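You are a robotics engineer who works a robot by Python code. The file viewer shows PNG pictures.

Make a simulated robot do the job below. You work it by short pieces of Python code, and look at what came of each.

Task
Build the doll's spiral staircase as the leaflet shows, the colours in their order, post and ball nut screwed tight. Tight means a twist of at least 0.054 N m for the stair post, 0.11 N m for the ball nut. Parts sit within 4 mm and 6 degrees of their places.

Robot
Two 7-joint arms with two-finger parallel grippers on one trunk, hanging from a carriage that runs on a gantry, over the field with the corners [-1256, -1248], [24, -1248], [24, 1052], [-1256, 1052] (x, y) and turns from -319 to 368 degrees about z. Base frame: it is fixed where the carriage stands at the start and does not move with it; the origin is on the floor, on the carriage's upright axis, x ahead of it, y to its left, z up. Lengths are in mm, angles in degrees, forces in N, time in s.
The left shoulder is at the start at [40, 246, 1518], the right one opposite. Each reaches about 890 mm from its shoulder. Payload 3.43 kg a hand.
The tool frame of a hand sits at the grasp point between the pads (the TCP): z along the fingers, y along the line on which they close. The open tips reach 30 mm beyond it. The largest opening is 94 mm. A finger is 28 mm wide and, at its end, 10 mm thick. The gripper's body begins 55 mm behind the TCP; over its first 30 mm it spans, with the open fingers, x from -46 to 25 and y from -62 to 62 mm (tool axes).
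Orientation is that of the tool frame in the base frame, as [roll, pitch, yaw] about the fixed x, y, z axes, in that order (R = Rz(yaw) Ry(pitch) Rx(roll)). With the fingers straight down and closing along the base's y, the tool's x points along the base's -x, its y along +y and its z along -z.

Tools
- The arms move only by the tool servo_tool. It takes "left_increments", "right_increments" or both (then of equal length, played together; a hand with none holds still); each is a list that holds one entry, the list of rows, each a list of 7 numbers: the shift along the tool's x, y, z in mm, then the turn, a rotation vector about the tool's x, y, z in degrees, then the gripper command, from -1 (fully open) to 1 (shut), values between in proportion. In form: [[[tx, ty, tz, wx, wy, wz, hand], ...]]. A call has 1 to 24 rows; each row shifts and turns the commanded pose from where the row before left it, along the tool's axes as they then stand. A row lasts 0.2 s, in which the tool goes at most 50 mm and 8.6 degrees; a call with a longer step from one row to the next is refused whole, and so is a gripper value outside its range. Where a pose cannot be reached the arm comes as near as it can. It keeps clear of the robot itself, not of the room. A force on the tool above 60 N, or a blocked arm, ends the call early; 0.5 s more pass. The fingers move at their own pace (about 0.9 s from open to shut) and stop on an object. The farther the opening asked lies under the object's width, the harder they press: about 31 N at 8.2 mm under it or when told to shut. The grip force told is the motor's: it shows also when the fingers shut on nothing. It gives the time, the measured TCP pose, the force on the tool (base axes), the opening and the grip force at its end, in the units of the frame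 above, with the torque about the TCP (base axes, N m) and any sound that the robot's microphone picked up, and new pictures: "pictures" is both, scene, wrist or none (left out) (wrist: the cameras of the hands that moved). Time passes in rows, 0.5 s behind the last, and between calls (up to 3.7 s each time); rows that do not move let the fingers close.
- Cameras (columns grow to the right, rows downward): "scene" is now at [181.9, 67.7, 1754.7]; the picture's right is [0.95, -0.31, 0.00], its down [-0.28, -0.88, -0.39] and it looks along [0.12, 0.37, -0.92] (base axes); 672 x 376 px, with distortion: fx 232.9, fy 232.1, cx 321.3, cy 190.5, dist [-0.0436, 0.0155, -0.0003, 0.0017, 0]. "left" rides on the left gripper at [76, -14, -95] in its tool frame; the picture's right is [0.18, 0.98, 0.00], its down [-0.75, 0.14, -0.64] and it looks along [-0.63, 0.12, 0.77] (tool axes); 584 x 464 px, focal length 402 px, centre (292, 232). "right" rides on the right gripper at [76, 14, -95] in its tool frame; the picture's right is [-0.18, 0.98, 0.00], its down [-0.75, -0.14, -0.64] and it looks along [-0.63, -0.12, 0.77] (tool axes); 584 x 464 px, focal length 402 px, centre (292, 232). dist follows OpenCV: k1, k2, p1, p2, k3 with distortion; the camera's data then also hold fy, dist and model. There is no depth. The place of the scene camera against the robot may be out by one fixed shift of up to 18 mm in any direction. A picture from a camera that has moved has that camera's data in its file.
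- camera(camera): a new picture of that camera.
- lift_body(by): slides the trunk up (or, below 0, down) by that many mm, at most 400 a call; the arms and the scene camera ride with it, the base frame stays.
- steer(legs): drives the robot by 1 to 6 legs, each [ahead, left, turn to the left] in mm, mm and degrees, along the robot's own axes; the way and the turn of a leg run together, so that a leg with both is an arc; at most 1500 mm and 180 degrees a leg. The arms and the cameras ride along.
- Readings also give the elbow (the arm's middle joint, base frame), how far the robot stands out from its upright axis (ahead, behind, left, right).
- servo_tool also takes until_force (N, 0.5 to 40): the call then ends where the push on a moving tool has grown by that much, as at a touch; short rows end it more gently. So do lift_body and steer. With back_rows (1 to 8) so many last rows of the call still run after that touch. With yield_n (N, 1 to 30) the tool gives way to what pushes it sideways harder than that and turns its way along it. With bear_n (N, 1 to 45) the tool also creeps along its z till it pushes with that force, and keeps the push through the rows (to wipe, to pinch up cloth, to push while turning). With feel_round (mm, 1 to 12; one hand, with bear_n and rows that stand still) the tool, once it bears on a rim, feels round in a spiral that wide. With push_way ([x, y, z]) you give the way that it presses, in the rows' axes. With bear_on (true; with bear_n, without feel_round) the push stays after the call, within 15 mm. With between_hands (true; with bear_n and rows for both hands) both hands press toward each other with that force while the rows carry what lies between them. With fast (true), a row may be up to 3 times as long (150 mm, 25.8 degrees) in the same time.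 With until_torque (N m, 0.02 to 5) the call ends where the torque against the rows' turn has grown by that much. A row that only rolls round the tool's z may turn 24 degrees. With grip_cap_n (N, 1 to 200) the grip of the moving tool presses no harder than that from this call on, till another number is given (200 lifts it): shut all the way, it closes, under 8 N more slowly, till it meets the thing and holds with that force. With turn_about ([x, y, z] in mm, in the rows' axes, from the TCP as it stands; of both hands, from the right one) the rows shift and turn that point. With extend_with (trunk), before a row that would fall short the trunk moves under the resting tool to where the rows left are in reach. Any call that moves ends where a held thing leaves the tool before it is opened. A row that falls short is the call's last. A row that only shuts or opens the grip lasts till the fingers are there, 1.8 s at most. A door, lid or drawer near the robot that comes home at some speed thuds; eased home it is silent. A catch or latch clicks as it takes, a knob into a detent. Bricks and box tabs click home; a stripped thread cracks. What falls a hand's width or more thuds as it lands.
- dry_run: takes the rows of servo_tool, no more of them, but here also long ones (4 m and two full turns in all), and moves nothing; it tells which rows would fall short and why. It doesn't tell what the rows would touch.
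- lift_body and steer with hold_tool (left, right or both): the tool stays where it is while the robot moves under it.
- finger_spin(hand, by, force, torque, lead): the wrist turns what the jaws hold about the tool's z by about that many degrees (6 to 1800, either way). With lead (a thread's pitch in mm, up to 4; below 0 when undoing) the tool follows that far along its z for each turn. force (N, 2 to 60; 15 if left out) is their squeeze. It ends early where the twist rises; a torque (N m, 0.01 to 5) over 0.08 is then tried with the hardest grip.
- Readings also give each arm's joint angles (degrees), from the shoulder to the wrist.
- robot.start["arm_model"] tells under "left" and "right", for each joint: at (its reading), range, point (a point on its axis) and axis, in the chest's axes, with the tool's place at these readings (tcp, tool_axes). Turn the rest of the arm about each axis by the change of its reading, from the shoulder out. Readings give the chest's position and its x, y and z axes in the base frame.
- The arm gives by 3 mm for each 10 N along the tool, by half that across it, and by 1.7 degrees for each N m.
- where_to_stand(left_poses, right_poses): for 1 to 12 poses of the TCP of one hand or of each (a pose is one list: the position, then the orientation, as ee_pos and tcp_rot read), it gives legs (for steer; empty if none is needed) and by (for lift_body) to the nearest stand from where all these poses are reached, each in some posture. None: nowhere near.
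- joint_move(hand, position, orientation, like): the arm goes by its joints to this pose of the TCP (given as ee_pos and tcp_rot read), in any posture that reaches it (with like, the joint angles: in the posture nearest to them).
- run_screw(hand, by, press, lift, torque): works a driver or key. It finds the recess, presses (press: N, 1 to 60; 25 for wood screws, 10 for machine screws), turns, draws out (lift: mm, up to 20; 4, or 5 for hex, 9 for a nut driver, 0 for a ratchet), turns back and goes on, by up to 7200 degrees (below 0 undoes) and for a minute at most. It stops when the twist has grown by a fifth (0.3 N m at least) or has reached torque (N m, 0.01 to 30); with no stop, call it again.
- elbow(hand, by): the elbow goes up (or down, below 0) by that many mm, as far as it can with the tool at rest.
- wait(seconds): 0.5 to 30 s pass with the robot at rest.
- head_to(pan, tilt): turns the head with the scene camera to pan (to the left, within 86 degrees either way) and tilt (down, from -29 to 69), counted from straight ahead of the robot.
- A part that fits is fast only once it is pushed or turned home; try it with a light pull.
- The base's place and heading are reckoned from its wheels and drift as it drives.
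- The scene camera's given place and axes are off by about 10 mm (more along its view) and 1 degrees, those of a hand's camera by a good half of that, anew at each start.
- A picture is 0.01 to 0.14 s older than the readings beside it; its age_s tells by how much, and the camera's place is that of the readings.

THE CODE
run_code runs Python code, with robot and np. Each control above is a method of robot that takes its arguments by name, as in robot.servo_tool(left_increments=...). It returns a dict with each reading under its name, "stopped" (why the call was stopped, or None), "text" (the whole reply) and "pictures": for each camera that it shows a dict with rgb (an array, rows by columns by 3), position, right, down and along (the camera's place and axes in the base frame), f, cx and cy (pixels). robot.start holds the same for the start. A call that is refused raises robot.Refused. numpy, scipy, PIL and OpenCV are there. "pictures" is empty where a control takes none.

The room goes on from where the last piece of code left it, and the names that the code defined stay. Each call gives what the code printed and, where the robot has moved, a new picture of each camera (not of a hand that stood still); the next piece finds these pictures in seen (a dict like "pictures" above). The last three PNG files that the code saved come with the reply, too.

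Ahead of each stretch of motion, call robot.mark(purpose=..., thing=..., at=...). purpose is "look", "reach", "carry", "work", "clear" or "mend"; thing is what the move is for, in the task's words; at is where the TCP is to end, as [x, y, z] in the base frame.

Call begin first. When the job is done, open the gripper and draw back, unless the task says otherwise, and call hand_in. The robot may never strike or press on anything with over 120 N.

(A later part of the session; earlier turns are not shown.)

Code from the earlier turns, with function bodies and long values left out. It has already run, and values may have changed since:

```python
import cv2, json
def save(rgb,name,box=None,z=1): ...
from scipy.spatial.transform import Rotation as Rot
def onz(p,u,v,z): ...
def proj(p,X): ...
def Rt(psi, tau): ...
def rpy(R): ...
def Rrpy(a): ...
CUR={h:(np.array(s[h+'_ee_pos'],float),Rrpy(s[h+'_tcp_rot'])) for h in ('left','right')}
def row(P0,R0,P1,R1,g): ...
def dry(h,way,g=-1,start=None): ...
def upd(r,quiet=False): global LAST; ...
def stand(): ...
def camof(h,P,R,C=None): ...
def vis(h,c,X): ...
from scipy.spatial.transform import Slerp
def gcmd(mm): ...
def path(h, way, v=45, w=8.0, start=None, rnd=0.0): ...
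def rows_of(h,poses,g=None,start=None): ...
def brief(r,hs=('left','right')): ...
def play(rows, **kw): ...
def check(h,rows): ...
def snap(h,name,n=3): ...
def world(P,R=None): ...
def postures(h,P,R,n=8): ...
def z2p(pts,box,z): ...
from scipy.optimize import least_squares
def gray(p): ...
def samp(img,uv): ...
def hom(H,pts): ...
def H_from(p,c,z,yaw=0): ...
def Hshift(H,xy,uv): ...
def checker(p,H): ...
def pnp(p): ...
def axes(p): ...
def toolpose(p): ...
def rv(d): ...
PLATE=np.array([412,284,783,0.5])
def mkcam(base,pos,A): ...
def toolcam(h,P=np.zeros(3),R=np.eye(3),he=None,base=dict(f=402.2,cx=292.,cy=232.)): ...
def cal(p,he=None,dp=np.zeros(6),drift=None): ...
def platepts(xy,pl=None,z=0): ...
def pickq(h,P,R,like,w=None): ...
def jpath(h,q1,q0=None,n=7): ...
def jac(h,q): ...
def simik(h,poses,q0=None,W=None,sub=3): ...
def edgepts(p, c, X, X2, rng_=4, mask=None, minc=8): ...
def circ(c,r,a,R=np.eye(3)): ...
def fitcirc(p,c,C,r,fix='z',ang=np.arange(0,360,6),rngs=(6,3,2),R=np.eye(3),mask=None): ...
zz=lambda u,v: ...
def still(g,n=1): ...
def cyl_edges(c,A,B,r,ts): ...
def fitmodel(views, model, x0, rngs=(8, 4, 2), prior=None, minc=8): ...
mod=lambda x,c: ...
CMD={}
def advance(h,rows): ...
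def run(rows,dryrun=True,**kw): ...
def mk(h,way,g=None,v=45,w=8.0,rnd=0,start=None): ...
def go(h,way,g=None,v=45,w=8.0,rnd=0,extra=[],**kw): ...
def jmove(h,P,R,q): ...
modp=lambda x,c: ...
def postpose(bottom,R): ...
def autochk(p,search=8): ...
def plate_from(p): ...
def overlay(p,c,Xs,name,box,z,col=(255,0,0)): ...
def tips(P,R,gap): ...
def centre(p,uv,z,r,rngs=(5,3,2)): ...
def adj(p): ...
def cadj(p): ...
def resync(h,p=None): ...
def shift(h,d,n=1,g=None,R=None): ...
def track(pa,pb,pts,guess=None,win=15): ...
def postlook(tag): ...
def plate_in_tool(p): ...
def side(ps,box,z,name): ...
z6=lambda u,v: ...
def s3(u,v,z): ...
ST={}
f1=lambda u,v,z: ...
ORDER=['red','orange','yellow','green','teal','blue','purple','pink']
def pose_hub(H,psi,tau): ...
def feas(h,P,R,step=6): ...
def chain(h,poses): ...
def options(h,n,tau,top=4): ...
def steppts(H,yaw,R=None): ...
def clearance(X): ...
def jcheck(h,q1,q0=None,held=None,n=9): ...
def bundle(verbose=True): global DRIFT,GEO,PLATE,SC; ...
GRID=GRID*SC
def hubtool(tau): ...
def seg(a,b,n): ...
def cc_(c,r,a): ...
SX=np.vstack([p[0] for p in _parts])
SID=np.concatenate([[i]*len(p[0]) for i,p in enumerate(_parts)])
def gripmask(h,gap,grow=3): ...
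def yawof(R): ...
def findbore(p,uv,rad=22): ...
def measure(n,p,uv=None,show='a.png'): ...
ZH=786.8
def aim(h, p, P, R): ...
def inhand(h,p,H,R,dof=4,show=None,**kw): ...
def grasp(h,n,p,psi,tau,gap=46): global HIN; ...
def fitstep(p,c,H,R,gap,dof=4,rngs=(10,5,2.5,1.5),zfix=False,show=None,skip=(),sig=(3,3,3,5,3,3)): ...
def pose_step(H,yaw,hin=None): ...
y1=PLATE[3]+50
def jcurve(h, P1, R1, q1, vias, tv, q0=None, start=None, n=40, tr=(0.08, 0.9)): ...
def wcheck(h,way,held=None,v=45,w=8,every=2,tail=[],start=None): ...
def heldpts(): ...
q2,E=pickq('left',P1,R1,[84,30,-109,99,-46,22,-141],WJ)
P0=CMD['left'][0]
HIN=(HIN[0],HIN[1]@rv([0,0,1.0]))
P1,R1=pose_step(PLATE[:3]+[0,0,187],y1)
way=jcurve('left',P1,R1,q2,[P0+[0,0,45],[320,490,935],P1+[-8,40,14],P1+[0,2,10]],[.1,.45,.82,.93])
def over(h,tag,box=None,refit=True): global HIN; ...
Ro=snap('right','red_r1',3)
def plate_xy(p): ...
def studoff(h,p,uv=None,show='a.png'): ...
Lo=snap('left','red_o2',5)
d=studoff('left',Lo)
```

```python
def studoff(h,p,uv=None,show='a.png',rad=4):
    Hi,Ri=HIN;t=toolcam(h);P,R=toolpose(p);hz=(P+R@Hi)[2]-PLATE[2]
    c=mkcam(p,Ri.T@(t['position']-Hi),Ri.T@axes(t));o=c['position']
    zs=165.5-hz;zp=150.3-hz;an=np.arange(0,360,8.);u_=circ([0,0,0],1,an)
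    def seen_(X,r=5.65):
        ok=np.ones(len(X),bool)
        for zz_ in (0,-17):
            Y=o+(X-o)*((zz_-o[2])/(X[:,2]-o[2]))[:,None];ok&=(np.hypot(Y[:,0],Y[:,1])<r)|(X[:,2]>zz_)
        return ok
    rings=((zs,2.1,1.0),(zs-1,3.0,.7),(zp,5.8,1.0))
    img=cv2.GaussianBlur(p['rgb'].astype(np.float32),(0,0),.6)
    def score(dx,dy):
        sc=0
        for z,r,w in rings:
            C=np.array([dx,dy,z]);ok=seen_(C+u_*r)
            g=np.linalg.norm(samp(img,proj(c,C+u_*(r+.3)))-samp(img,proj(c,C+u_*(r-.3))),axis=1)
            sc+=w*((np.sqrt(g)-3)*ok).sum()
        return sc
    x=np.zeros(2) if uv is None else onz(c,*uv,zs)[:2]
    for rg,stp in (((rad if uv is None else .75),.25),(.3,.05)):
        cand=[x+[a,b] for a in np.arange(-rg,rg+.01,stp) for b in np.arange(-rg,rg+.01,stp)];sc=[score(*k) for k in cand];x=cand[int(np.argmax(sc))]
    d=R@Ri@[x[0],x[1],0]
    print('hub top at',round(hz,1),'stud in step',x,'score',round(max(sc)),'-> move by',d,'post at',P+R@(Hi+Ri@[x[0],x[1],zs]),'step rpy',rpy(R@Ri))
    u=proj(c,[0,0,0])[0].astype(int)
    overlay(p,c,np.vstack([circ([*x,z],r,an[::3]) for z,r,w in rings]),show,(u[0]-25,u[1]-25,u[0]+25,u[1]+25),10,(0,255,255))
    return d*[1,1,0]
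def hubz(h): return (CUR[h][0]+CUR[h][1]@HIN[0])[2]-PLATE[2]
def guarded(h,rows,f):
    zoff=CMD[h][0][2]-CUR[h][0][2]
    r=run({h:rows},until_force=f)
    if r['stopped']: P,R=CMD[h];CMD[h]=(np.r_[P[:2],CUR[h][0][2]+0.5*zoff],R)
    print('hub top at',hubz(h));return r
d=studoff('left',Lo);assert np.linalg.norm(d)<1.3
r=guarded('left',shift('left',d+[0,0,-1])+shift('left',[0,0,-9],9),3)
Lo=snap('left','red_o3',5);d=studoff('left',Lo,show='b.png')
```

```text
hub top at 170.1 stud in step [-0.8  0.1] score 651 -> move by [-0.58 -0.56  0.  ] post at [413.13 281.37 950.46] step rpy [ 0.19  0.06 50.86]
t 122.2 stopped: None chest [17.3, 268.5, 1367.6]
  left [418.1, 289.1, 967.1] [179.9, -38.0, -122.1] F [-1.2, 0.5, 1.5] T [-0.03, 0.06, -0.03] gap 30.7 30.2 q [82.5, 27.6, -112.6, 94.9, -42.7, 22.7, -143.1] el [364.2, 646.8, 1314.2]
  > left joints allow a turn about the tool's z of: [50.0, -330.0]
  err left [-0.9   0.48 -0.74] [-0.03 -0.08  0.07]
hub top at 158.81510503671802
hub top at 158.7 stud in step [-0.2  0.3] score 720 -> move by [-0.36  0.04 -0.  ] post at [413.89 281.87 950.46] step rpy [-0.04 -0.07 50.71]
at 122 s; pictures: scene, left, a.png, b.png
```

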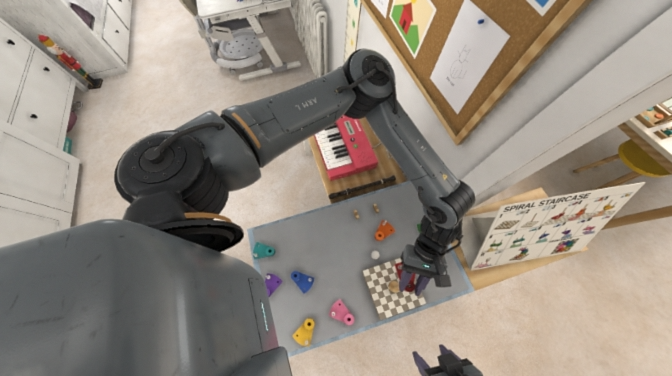

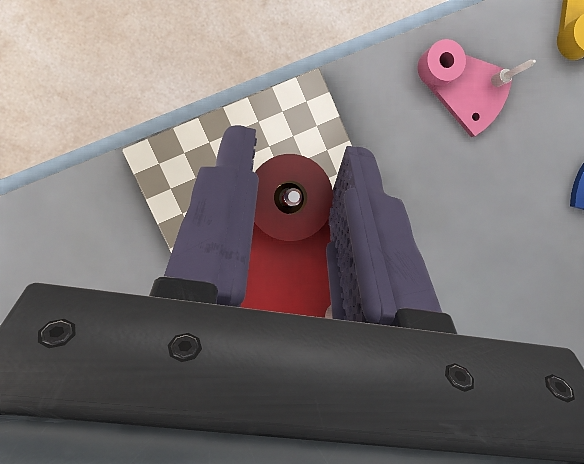

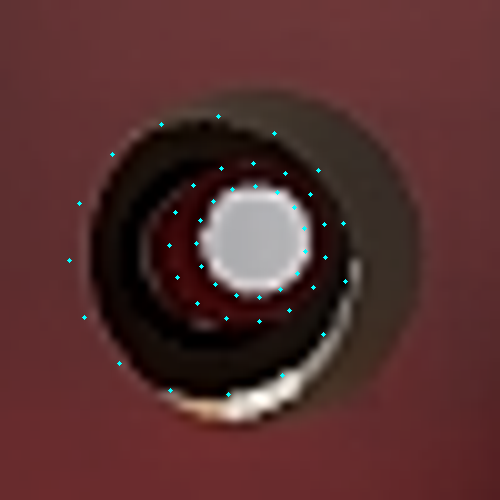

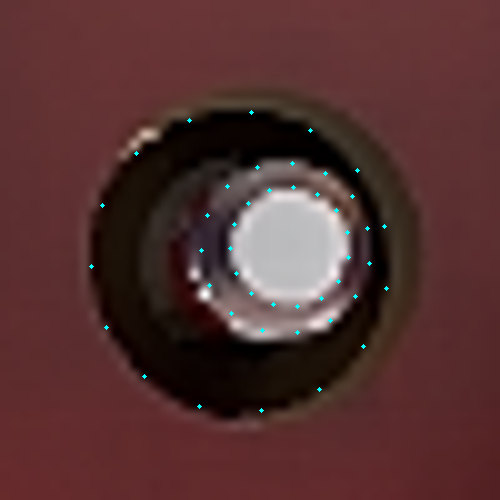

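```python
r=guarded('left',shift('left',[-0.3,0.1,-(158.7-65)],19),7)
Lo=snap('left','red_o4',3);Ro=snap('right','red_r4',5);print(autochk(Ro),plate_xy(Ro))
cp_=pnp(Ro);P,R=toolpose(Lo);print(P+R@HIN[0]-PLATE[:3],yawof(R@HIN[1]))
overlay(Ro,cp_,np.vstack([SX[SID>=2]@rv([0,0,50]).T+[0,0,hubz('left')],[[33.5,39.8,43]]]),'b.png',(250,130,350,240),9,(0,255,255))
```

```text
t 126.4 stopped: None chest [17.5, 268.7, 1367.5]
  left [418.5, 289.0, 874.8] [179.9, -38.0, -122.0] F [0.9, 2.1, -0.7] T [0.1, -0.01, 0.0] gap 30.7 30.6 q [73.6, 21.9, -116.8, 82.2, -37.2, 22.6, -150.0] el [365.7, 620.7, 1262.8]
  > left joints allow a turn about the tool's z of: [40.0, -350.0]
  err left [-0.2   0.28  0.66] [-0.03 -0.08  0.17]
hub top at 66.51510503671796
(30, np.float64(0.0850697913687639)) [413.52 282.61   0.63]
[ 0.08 -1.9  66.64] 50.752806424488035
at 126 s; pictures: scene, left, b.png
```

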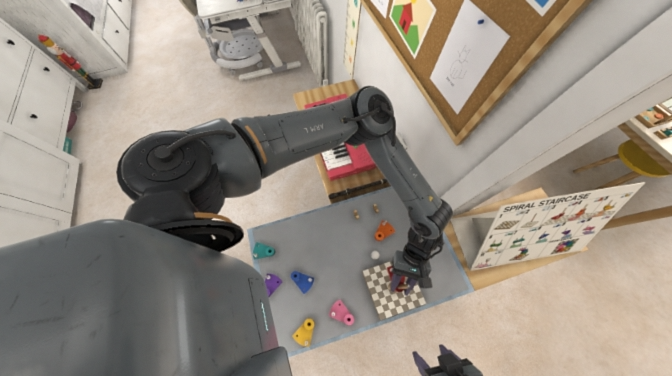

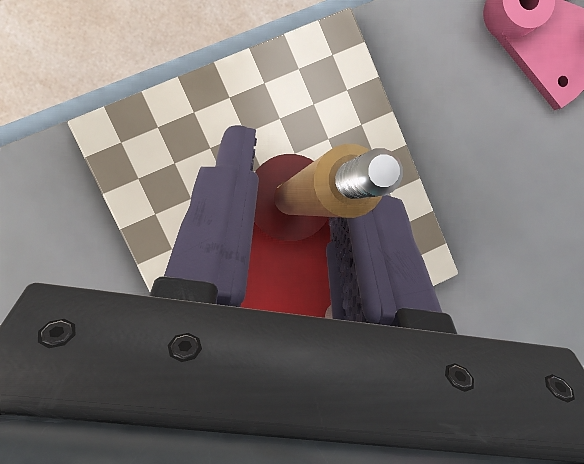

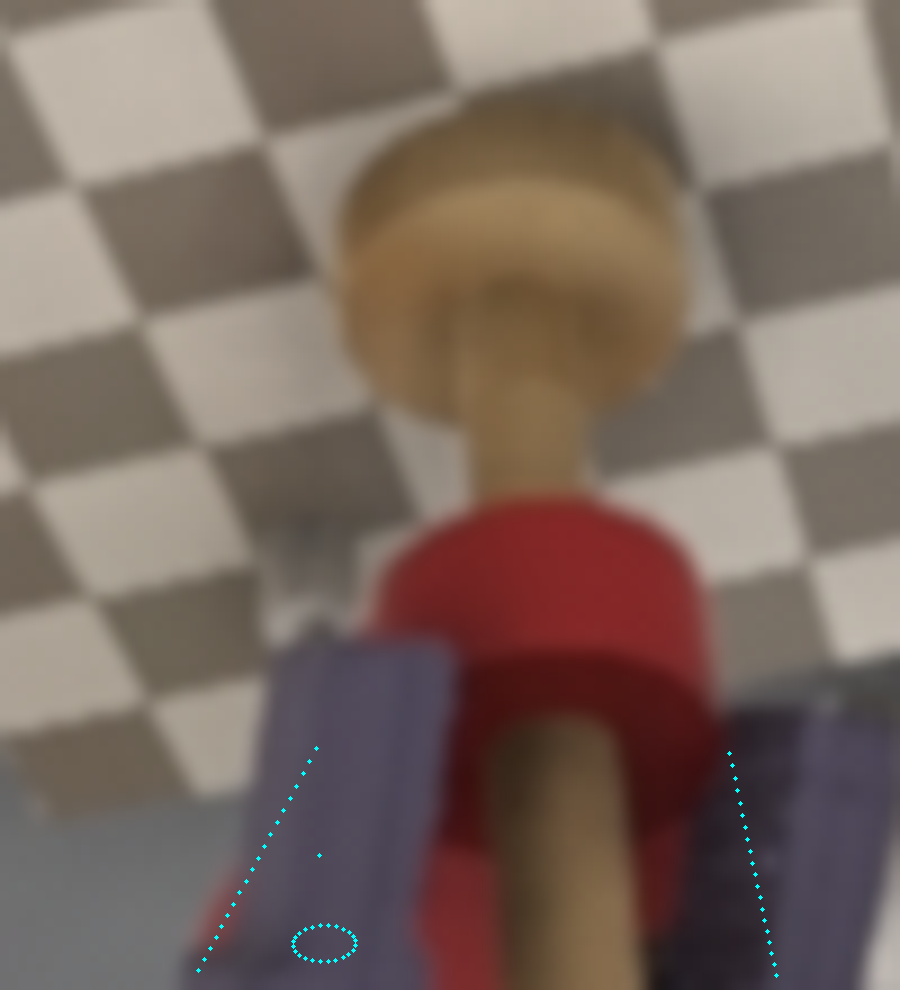

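```python
r=guarded('left',shift('left',[0,0.6,-4.5])+shift('left',[0,0,-7],5)+shift('left',[0,0,-22],6)+shift('left',[0,0,-6.5],7),4.5)
Lo=snap('left','red_o5',3);Ro=snap('right','red_r5',5);print(autochk(Ro),plate_xy(Ro))
save(Ro['rgb'],'b.png',(250,130,350,240),9)
```

```text
t 130.7 stopped: stopped in row 19 (left hand): the force on the tool changed by as much as was asked; the commanded pose now lies on the row's line, as far along as the tool got chest [17.5, 268.4, 1367.5]
  left [416.8, 289.7, 836.5] [180.0, -38.0, -122.1] F [0.1, 0.5, 0.8] T [0.0, 0.02, 0.0] gap 30.7 30.9 q [69.8, 19.1, -118.5, 75.5, -34.9, 24.0, -152.7] el [358.6, 600.8, 1237.9]
  > left joints allow a turn about the tool's z of: [40.0, -360.0]
  > stopped in row 19 (left hand): the force on the tool changed by as much as was asked; the commanded pose now lies on the row's line, as far along as the tool got
  err left [-1.9   0.38  2.36] [-0.07 -0.15  0.13]
hub top at 28.215040856789642
(25, np.float64(0.1123240739228601)) [413.59 282.69   0.64]
at 131 s; pictures: scene, left, b.png
```

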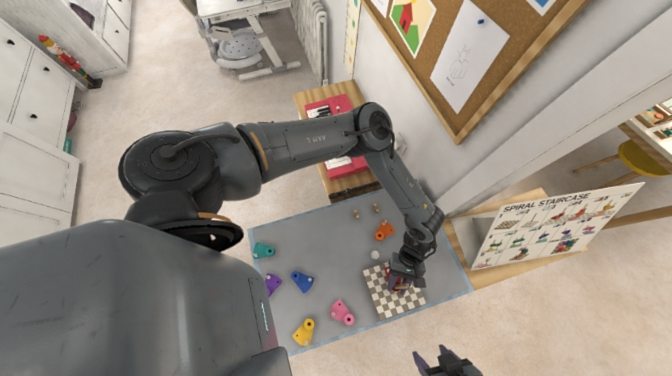

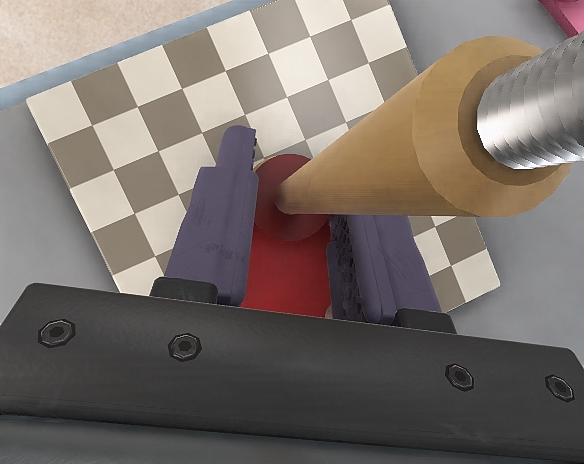

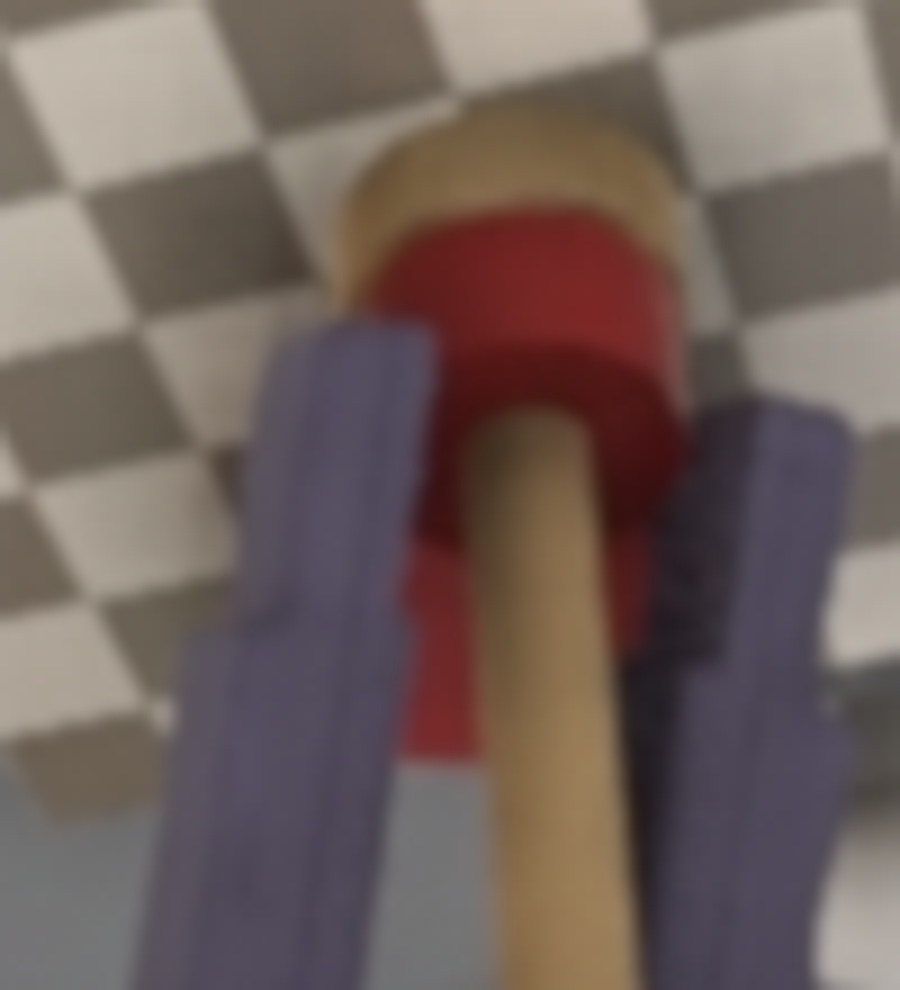

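```python
NST=1;PLATE=np.array([413.6,282.3,PLATE[2],0.64])
def visrep(h,tau):
    m=gripmask(h,30.7);t=toolcam(h);out=[]
    for dl in range(-180,180,15):
        R=Rt(0,tau).T@rv([0,0,-dl-20]);ok=m(proj(t,hubtool(tau)+SX@R.T));out.append('%d:%s'%(dl,np.bincount(SID[ok],minlength=7)[2:]))
    print(h,' '.join(out))
visrep('left',38);visrep('right',38)
P,R=CMD['left'];Hh=np.r_[ST['orange'][:2],ZH]
for psi in (235,245,255,265):
    way=[(P-R[:,2]*60,R),pose_hub(Hh+[0,0,60],psi,38),pose_hub(Hh,psi,38),pose_hub(Hh+[0,0,70],psi,38),pose_hub([425,370,960],psi+50,38),pose_hub(PLATE[:3]+[0,0,198],psi+82.5,38),pose_hub(PLATE[:3]+[0,0,46],psi+82.5,38)]
    print(psi,dry('left',way,0,CMD['left'])['text'])
    sim=simik('left',path('left',way,start=CMD['left']));print(np.round(sim[-5][0]),np.round(sim[-1][0]))
```

```text
left -180:[0 0 0 0 0] -165:[ 0  0 11  0  0] -150:[ 0  6 10  2  0] -135:[18 11 10  7  0] -120:[24 12  5 12  0] -105:[24 15  1 17  6] -90:[24 14  4 18 18] -75:[24 18  8 18 18] -60:[24 20 11 18 18] -45:[24 20 12 18 18] -30:[24 20 14 18 18] -15:[24 20 15 18 18] 0:[24 13 14 18 18] 15:[24 11 16 18 18] 30:[24 11 20 18 18] 45:[24  7 20 18 18] 60:[16  4 20 18 18] 75:[ 0  0 20 18 18] 90:[ 0  2 12 13 18] 105:[ 0  6 11  8 14] 120:[ 0 12  5  3  5] 135:[ 0 10  0  0  0] 150:[0 9 0 0 0] 165:[0 0 0 0 0]
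right -180:[0 0 0 0 0] -165:[0 0 0 0 0] -150:[ 0  0 11  0  0] -135:[ 0  0 11  0  0] -120:[ 0  4 13  3  0] -105:[11 11  6  8  0] -90:[24 12  2 13  0] -75:[24 20  0 18  7] -60:[24 20  3 18 18] -45:[24 20  7 18 18] -30:[24 20 11 18 18] -15:[24 16 11 18 18] 0:[24 14 13 18 18] 15:[24 15 20 18 18] 30:[24 14 20 18 18] 45:[24 12 20 18 18] 60:[24 11 20 18 18] 75:[24  8 19 18 18] 90:[24  4 13 18 18] 105:[ 0  1 15 17 18] 120:[ 0  5 12 12 18] 135:[ 0 11 11  7 13] 150:[ 0 11  6  2  0] 165:[ 0 12  0  0  0]
235 every row is in reach
[  73.   40. -104.  126.  -35.  -43.  -76.] [  60.   31. -117.  105.   -4.  -42.  -97.]
245 every row is in reach
[  71.   36. -102.  126.  -43.  -52.  -62.] [  62.   27. -121.  106.   -4.  -51.  -84.]
255 every row is in reach
[ 67.  31. -97. 125. -59. -59. -42.] [  67.   21. -126.  105.  -11.  -59.  -62.]
265 every row is in reach
[  73.   21. -102.  122.  -76.  -61.  -10.] [  71.   11. -129.  103.  -32.  -62.  -29.]
at 131 s; pictures: scene
```

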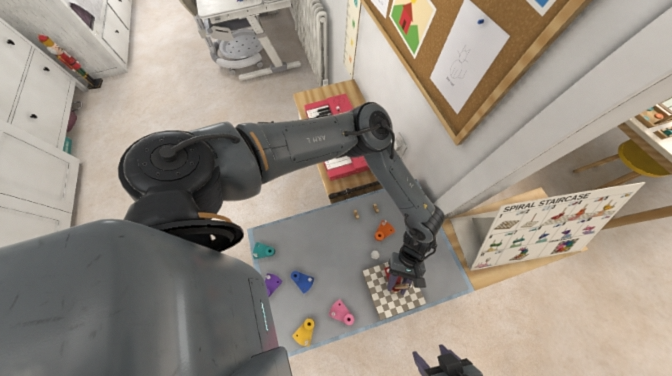

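```python
def release(h,n,nxt,way,gap=50,back=55,at=None,v=35):
    P,R=CMD[h];b=(P-R[:,2]*back,R)
    robot.mark(purpose='clear',thing=n+' step',at=b[0].tolist())
    run({h:still(gcmd(gap-4),1)})
    robot.mark(purpose='reach',thing=nxt,at=[float(v_) for v_ in (way[-1][0] if at is None else at)])
    return go(h,[b]+way,gcmd(gap),v=v,rnd=0.5)
release('left','red','orange step',[pose_hub(Hh+[0,0,62],245,38)],at=pose_hub(Hh,245,38)[0])
Lp=snap('left','orange_p',4);measure('orange',Lp)
Ro=snap('right','red_r6',5);print(autochk(Ro),plate_xy(Ro))
H,R=fitstep(Ro,pnp(Ro),[0,0,29],rv([0,0,50]),56.5,rngs=(3,1.5),show='b.png');print(H,yawof(R))
```

```text
t 131.2 stopped: None chest [17.5, 268.4, 1367.5]
  left [416.8, 289.6, 836.4] [180.0, -38.0, -122.1] F [0.2, 0.2, -0.2] T [-0.04, 0.02, -0.02] gap 45.9 0.0 q [69.8, 19.1, -118.5, 75.5, -34.9, 24.0, -152.7] el [358.6, 600.8, 1237.9]
  > left_mean force: [0.07, 0.23, 0.09]
  > right_mean force: [-0.03, -0.05, 0.31]
  > left joints allow a turn about the tool's z of: [40.0, -360.0]
  err left [-1.9   0.28  0.23] [-0.07 -0.15  0.13]
t 132.9 stopped: None chest [17.6, 268.2, 1367.5]
  left [437.2, 468.1, 871.5] [-179.9, -38.0, -115.0] F [0.0, -1.4, -0.2] T [0.0, 0.04, 0.0] gap 49.4 0.1 q [76.5, 41.8, -121.9, 83.5, -36.2, 30.3, -160.2] el [312.1, 720.8, 1287.4]
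  > left joints allow a turn about the tool's z of: [20.0, -360.0]
  err left [-1.4   3.61  0.44] [-0.03 -0.07  0.06]
   fit n [60 28  0  0 19  1 10] med 0.11 x [-0.32 -0.03  0.    0.59  0.    0.  ]
   fit n [60 29  0  0 19  1 12] med 0.11 x [-0.02 -0.   -0.25  0.02  0.    0.  ]
orange was [435.46 457.74 785.8    7.82] now [435.25 454.63 786.8 ] 8.409743602907861 free z [435.23 454.62 786.55]
(26, np.float64(0.11839867777457162)) [413.72 281.67   0.67]
   fit n [30 17 13 12 20 10  4] med 0.18 x [ 0.75  0.33 -0.07 -0.18  0.    0.  ]
[ 0.23  0.79 28.93] 49.81552675573634
at 133 s; pictures: scene, left, a.png, b.png
```

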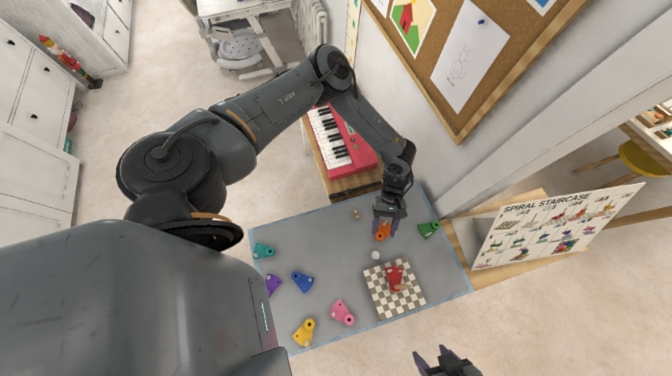

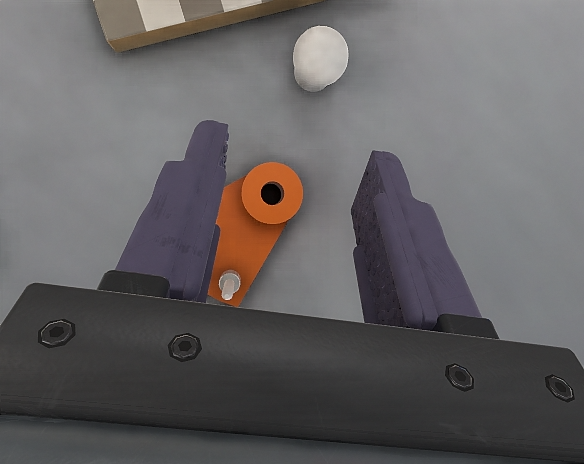

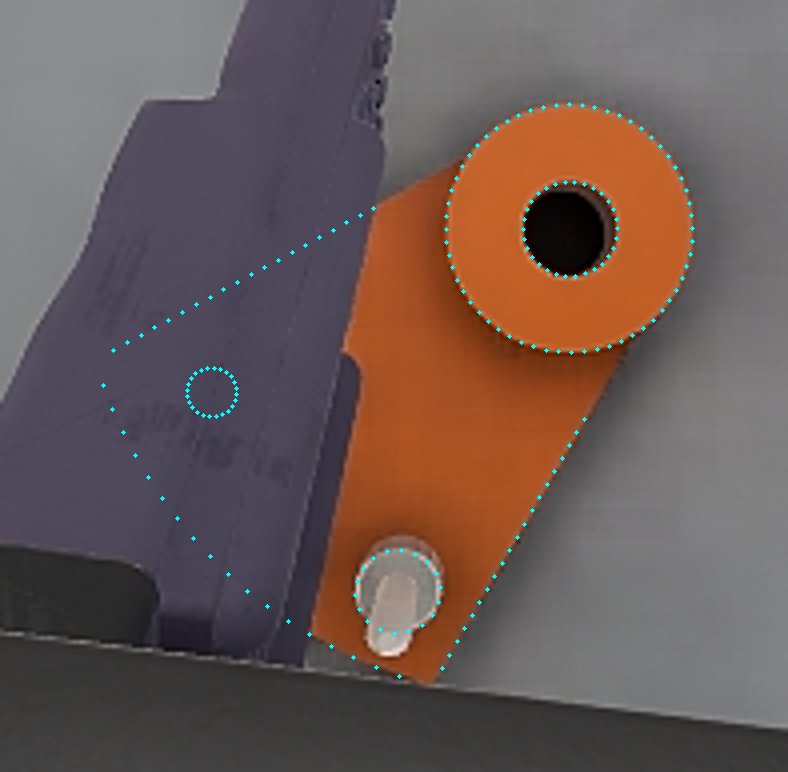

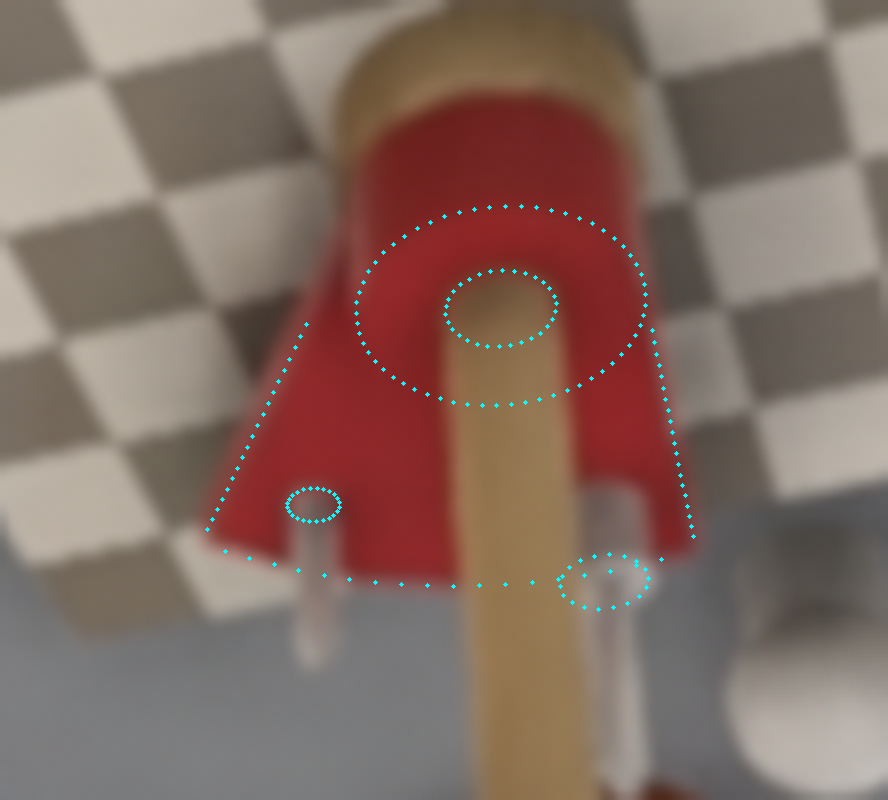

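```python
def path(h,way,v=45,w=8.0,start=None,rnd=0.0,ease=True):
    pts=[start or CUR[h]]+[(np.array(p,float),r) for p,r in way]
    T=[0]
    for (a,Ra),(b,Rb) in zip(pts[:-1],pts[1:]):
        T.append(T[-1]+max(np.linalg.norm(b-a)/v,np.degrees(Rot.from_matrix(Ra.T@Rb).magnitude())/w,1e-3))
    T=np.array(T)
    if ease and T[-1]>2.5:
        n=int(np.ceil(T[-1]-1.6));wt=np.r_[.5,np.ones(n),.65,.33,.12]
    else: wt=np.ones(max(1,int(np.ceil(T[-1]-1e-6))))
    ts=np.cumsum(wt)/wt.sum()*T[-1];ts[-1]=T[-1]
    sl=Slerp(T,Rot.from_matrix([p[1] for p in pts]));PP=np.array([p[0] for p in pts]);out=[]
    for t in ts:
        k=min(rnd,t,T[-1]-t);tt=np.clip(t+np.linspace(-k,k,9),0,T[-1])
        out.append((np.array([np.interp(tt,T,PP[:,i]).mean() for i in range(3)]),sl(tt).mean().as_matrix()))
    return out
def grasp(h,n,psi,tau,gap=46):
    global HIN
    P,R=pose_hub(np.r_[ST[n][:2],ZH-0.4],psi,tau)
    run({h:mk(h,[(P,R)],gcmd(gap),v=18)})
    q=snap(h,n+'_g0',3);Pm,Rm=toolpose(q)
    H,Rs=inhand(h,q,Rm.T@(np.r_[ST[n][:2],ZH]-Pm),Rm.T@rv([0,0,ST[n][3]]),sig=(2,2,.7,.5,1,1),rngs=(8,4,2,1.5))
    e=Rt(0,tau)@(H-hubtool(tau));print('hub off (ahead, side, up)',e)
    assert abs(e[0])<4 and abs(e[1])<4 and -3.5<e[2]<1.8
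    c=np.array([e[0] if abs(e[0])>1.2 else 0,e[1] if abs(e[1])>.6 else 0,e[2] if e[2]<-1.5 else 0]);d=Rt(0,tau).T@c
    run({h:[[*map(float,d),0,0,0,1.0]]+(still(1,1) if c.any() else [])},grip_cap_n=200)
    q=snap(h,n+'_g1',3);H,Rs=inhand(h,q,(H-d)*[1,0,1],Rs,show='b.png',sig=(1,1,.3,1,1,1),rngs=(4,2.5,1.5));HIN=(H,Rs)
    print('held: hub',H,'off',Rt(0,tau)@(H-hubtool(tau)),'yaw',yawof(toolpose(q)[1]@Rs))
ST['orange'][:2]=[435.0,456.6];ST['orange'][3]=8.3
grasp('left','orange',245,38)
y1=PLATE[3]+89.9;y0=ST['orange'][3]
way=[pose_step([435,456,835],y0),pose_step([428,395,935],y0+35),pose_step([417,315,982],y1-8),pose_step(PLATE[:3]+[0,0,196],y1),pose_step(PLATE[:3]+[0,0,187],y1)]
wcheck('left',way,heldpts(),tail=[pose_step(PLATE[:3]+[0,0,46],y1)])
```

```text
t 134.3 stopped: None chest [17.5, 268.4, 1367.5]
  left [437.3, 464.0, 810.7] [-179.9, -38.0, -115.0] F [0.7, 1.4, -1.6] T [-0.01, 0.0, 0.01] gap 45.9 0.1 q [69.0, 35.6, -122.7, 72.3, -31.7, 32.4, -162.5] el [321.4, 695.3, 1246.3]
  > left joints allow a turn about the tool's z of: [20.0, -360.0]
  err left [-0.84  0.66  2.04] [-0.03 -0.07  0.06]
   fit n [60 26  0  0  9  0  0] med 0.08 x [-0.2  -0.12 -0.43  0.36  0.    0.  ]
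hub off (ahead, side, up) [-0.38  0.88 -1.07]
t 135.5 stopped: None chest [17.5, 268.4, 1367.6]
  left [438.5, 463.2, 809.7] [-179.9, -38.0, -115.1] F [-0.4, -0.8, 1.3] T [-0.04, -0.01, 0.0] gap 30.5 31.1 q [69.0, 35.5, -122.7, 72.1, -31.7, 32.7, -162.6] el [321.9, 689.8, 1245.7]
  > left joints allow a turn about the tool's z of: [20.0, -360.0]
  err left [-0.44  0.23  1.04] [-0.03 -0.07 -0.04]
   fit n [36 26  0  9  9  4  0] med 0.14 x [ 0.13  0.11 -0.31  0.14  0.    0.  ]
held: hub [-9.12 -0.04 22.87] off [-0.55  0.04 -1.38] yaw 8.72549130668225
   [437. 457. 868.] tilt 38 post,stair,pins,wall [135.  76.  10. 184.] [  75.   42. -120.   84.  -35.   28. -158.] 0
   [432. 429. 913.] tilt 38 post,stair,pins,wall [113.  68.  56. 211.] [  75.   50. -114.   99.  -32.   15. -140.] 0
   [427. 402. 959.] tilt 38 post,stair,pins,wall [ 80.  81. 101. 229.] [  75.   55. -109.  113.  -30.   -1. -123.] 0
   [421. 368. 978.] tilt 38 post,stair,pins,wall [ 41.  92. 120. 244.] [  73.   53. -107.  121.  -28.  -18. -106.] 0
   [415. 335. 997.] tilt 38 post,stair,pins,wall [ 26. 111. 139. 282.] [  72.   47. -104.  126.  -31.  -37.  -86.] 0
   [ 409.  294. 1005.] tilt 38 post,stair,pins,wall [ 13. 119. 147. 350.] [  71.   35. -101.  126.  -45.  -52.  -59.] 0
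   [408. 286. 996.] tilt 38 post,stair,pins,wall [  4. 110. 138. 999.] [  70.   33. -101.  124.  -46.  -55.  -57.] 0
14 every row is in reach
at 136 s; pictures: scene, left, b.png
```

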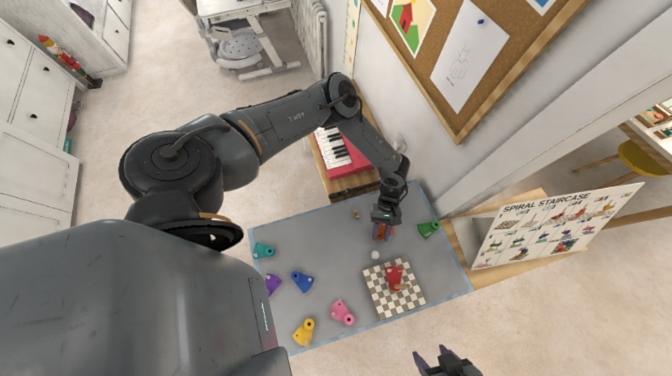

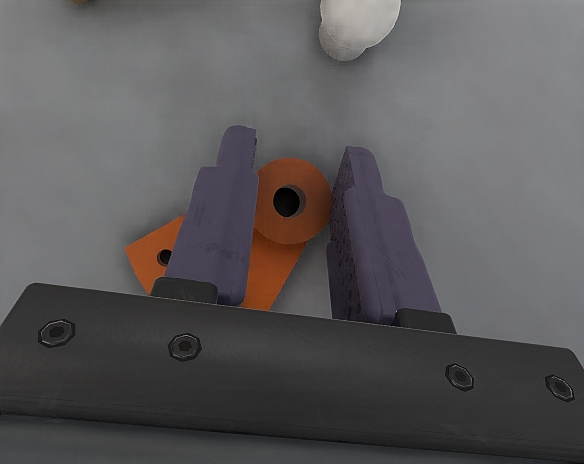

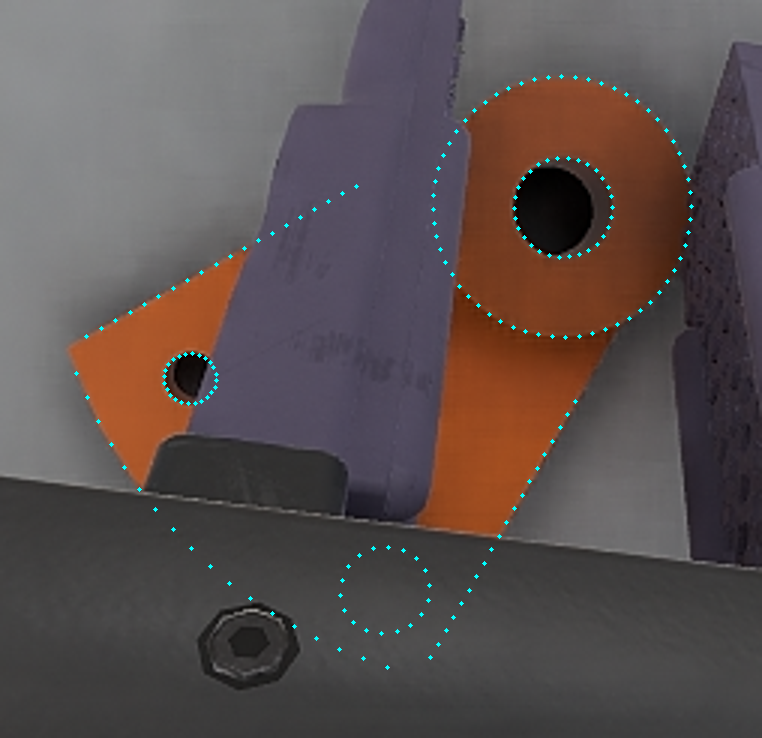

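```python
def onto_post(h,n):
    global HIN
    p=snap(h,n+'_o1',5)
    H,R=inhand(h,p,*HIN,rngs=(2.5,1.5),sig=(1,1,.2,1,1,1),skip=(1,2));assert np.linalg.norm(H-HIN[0])<1;HIN=(H,R)
    d=studoff(h,p,show='a.png');assert np.linalg.norm(d)<3.8
    run({h:shift(h,d+[0,0,-3])+shift(h,[0,0,-(hubz(h)-3-170.5)],3)})
    p=snap(h,n+'_o2',5);d=studoff(h,p,show='b.png',rad=2.5);assert np.linalg.norm(d)<1.8
    r=guarded(h,shift(h,d+[0,0,-1])+shift(h,[0,0,-7],7),3)
    p=snap(h,n+'_o3',5);return r,studoff(h,p,show='c.png',rad=2.5)
robot.mark(purpose='carry',thing='orange step',at=pose_step(PLATE[:3]+[0,0,46],y1)[0].tolist())
go('left',way,v=40,rnd=.6)
r,d=onto_post('left','orange')
```

```text
t 139.1 stopped: None chest [17.5, 268.4, 1367.6]
  left [407.9, 286.3, 995.8] [-179.8, -38.2, -33.6] F [0.0, -0.6, -0.4] T [0.01, -0.02, 0.0] gap 30.5 31.4 q [69.2, 33.1, -101.1, 124.7, -45.9, -55.2, -57.2] el [337.4, 674.7, 1256.5]
  > left joints allow a turn about the tool's z of: [150.0, -360.0]
  err left [0.06 0.28 0.19] [-0.04 -0.31 -0.2 ]
   fit n [35  0  0  9  9  4  0] med 0.12 x [ 0.02  0.11 -0.15 -0.03  0.    0.  ]
hub top at 186.9 stud in step [-1.   0.6] score 337 -> move by [-0.6 -1.  -0. ] post at [414.12 281.38 950.46] step rpy [-0.28 -0.01 90.25]
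t 140.2 stopped: None chest [19.1, 268.6, 1367.6]
  left [406.3, 285.9, 980.6] [-179.5, -38.0, -33.7] F [0.1, 0.1, 0.8] T [0.0, -0.03, -0.01] gap 30.5 31.0 q [68.6, 32.8, -104.2, 123.0, -39.6, -55.9, -61.7] el [332.7, 674.2, 1250.8]
  > left joints allow a turn about the tool's z of: [150.0, -360.0]
  err left [-0.94  0.89  1.58] [ 0.26 -0.27 -0.12]
hub top at 171.3 stud in step [ 0.8 -1.7] score 589 -> move by [1.7  0.81 0.01] post at [413.8  282.64 950.47] step rpy [-0.25 -0.21 90.31]
Traceback (most recent call last):
  File "code64", line 13, in <module>
    r,d=onto_post('left','orange')
        ~~~~~~~~~^^^^^^^^^^^^^^^^^
  File "code64", line 8, in onto_post
    p=snap(h,n+'_o2',5);d=studoff(h,p,show='b.png',rad=2.5);assert np.linalg.norm(d)<1.8
                                                                   ^^^^^^^^^^^^^^^^^^^^^
AssertionError
at 140 s; pictures: scene, left, a.png, b.png
```

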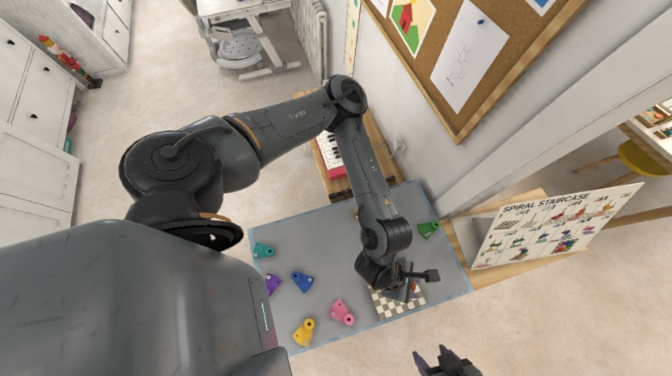

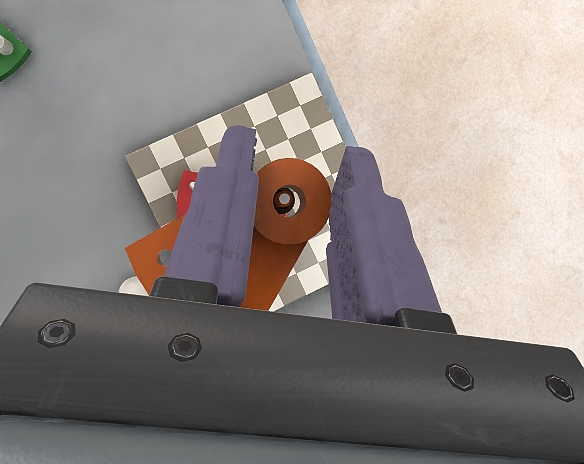

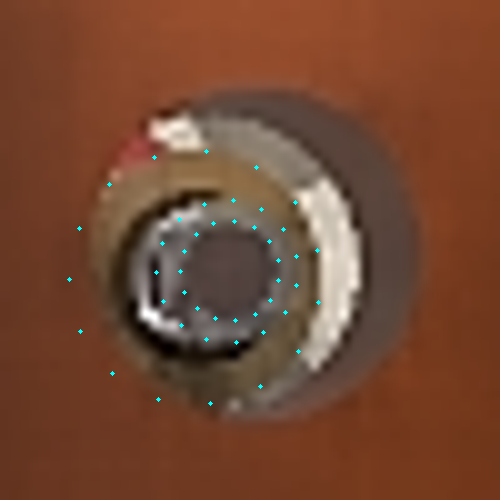

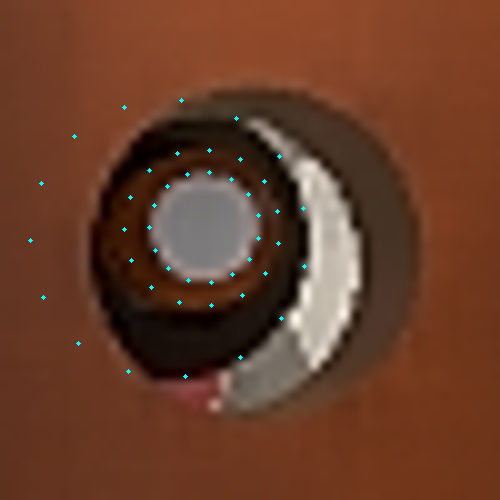

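```python
def finish_post(h,n,d):
    for i in range(3):
        if np.linalg.norm(d)<0.85: break
        run({h:shift(h,d+[0,0,-max(0,min(1.5,hubz(h)-169))],2)})
        p=snap(h,n+'_o2',4);d=studoff(h,p,show='b.png',rad=2.5)
    assert np.linalg.norm(d)<1.0
    r=guarded(h,shift(h,d+[0,0,-1])+shift(h,[0,0,-7],7),3)
    p=snap(h,n+'_o3',4);return r,studoff(h,p,show='c.png',rad=2.5)
def onto_post(h,n):
    global HIN
    p=snap(h,n+'_o1',4)
    H,R=inhand(h,p,*HIN,rngs=(2.5,1.5),sig=(1,1,.2,1,1,1),skip=(1,2));assert np.linalg.norm(H-HIN[0])<1;HIN=(H,R)
    d=studoff(h,p,show='a.png');assert np.linalg.norm(d)<3.8
    dz=hubz(h)-3-171.3
    run({h:shift(h,d+[0,0,-3])+shift(h,[0,0,-(dz-3)],2)+shift(h,[0,0,-2])+shift(h,[0,0,-1])})
    p=snap(h,n+'_o2',4);d=studoff(h,p,show='b.png',rad=3)
    return finish_post(h,n,d)
r,d=finish_post('left','orange',np.array([1.7,.8,0]))
```

```text
t 140.8 stopped: None chest [19.1, 268.7, 1367.6]
  left [406.9, 285.5, 978.5] [-179.8, -38.0, -33.6] F [0.4, 0.3, -0.2] T [-0.02, -0.03, 0.03] gap 30.5 30.7 q [68.6, 33.0, -104.4, 122.7, -38.9, -55.6, -62.4] el [332.7, 674.2, 1250.8]
  > left joints allow a turn about the tool's z of: [150.0, -360.0]
  err left [-2.04 -0.31  0.98] [ 0.07 -0.14 -0.2 ]
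hub top at 169.7 stud in step [ 0.4 -0. ] score 698 -> move by [-0.   0.4  0. ] post at [413.19 281.94 950.46] step rpy [-0.19 -0.05 90.28]
t 142.8 stopped: None chest [19.2, 268.6, 1367.6]
  left [408.9, 286.7, 970.2] [-179.8, -38.0, -33.7] F [0.1, -0.1, 0.0] T [0.0, -0.01, 0.03] gap 30.5 30.9 q [68.2, 33.0, -105.6, 121.9, -35.8, -55.6, -64.9] el [330.7, 677.2, 1244.8]
  > left joints allow a turn about the tool's z of: [140.0, -360.0]
  err left [-0.04  0.49  0.68] [ 0.07 -0.14 -0.3 ]
hub top at 161.45774570985316
hub top at 161.0 stud in step [-0.15  0.15] score 610 -> move by [-0.15 -0.15 -0.  ] post at [414.85 282.02 950.46] step rpy [-0.18 -0.12 90.23]
at 143 s; pictures: scene, left, b.png, c.png
```

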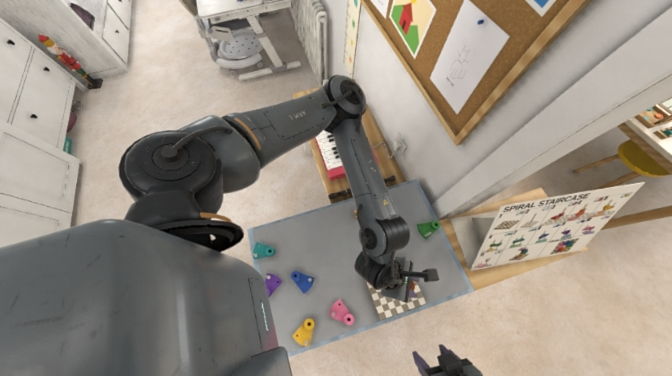

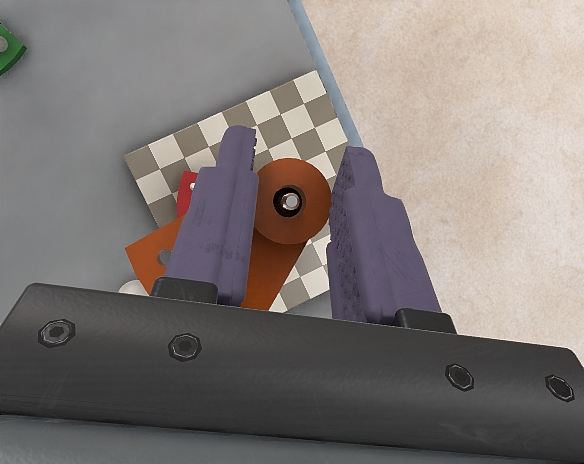

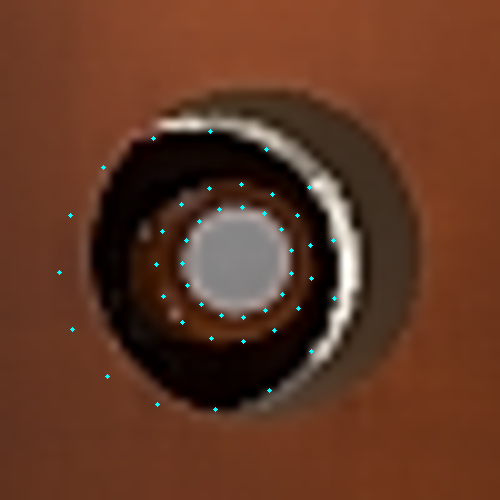

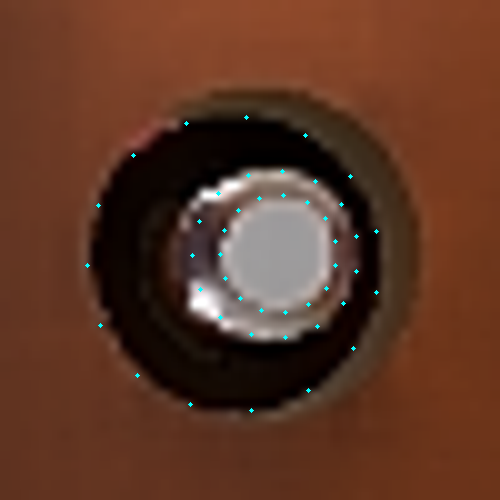

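```python
def slide(h,n,dyaw=0):
    k=ORDER.index(n);seat=29+17*k;z=hubz(h);rows=[]
    if z>seat+34: rows+=shift(h,[0,0,-(z-seat-33)],int(np.ceil((z-seat-33)/12)));z=seat+33
    if z>seat+27: rows+=shift(h,[0,0,-(z-seat-26)],4);z=seat+26
    rows+=shift(h,[0,0,-(z-seat-3)],5)+shift(h,[0,0,-7],6)
    r=guarded(h,rows,5)
    print('seat',seat);return r
r=slide('left','orange')
Lo=snap('left','orange_o5',3);print(autochk(Lo),plate_xy(Lo))
```

```text
t 149.5 stopped: stopped in row 21 (left hand): the force on the tool changed by as much as was asked; the commanded pose now lies on the row's line, as far along as the tool got chest [19.2, 268.6, 1367.6]
  left [409.2, 285.9, 856.2] [-179.8, -38.0, -33.7] F [-0.3, -0.6, 0.6] T [-0.01, 0.04, 0.0] gap 30.5 30.6 q [62.4, 27.7, -121.0, 106.0, -3.9, -50.5, -84.9] el [324.0, 650.2, 1208.9]
  > left joints allow a turn about the tool's z of: [120.0, -300.0]
  > stopped in row 21 (left hand): the force on the tool changed by as much as was asked; the commanded pose now lies on the row's line, as far along as the tool got
  err left [ 0.26 -0.31  6.13] [ 0.07 -0.14 -0.3 ]
hub top at 47.45774570985316
seat 46
(10, np.float64(0.10246736767878696)) [414.64 282.48   0.67]
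at 149 s; pictures: scene, left
```

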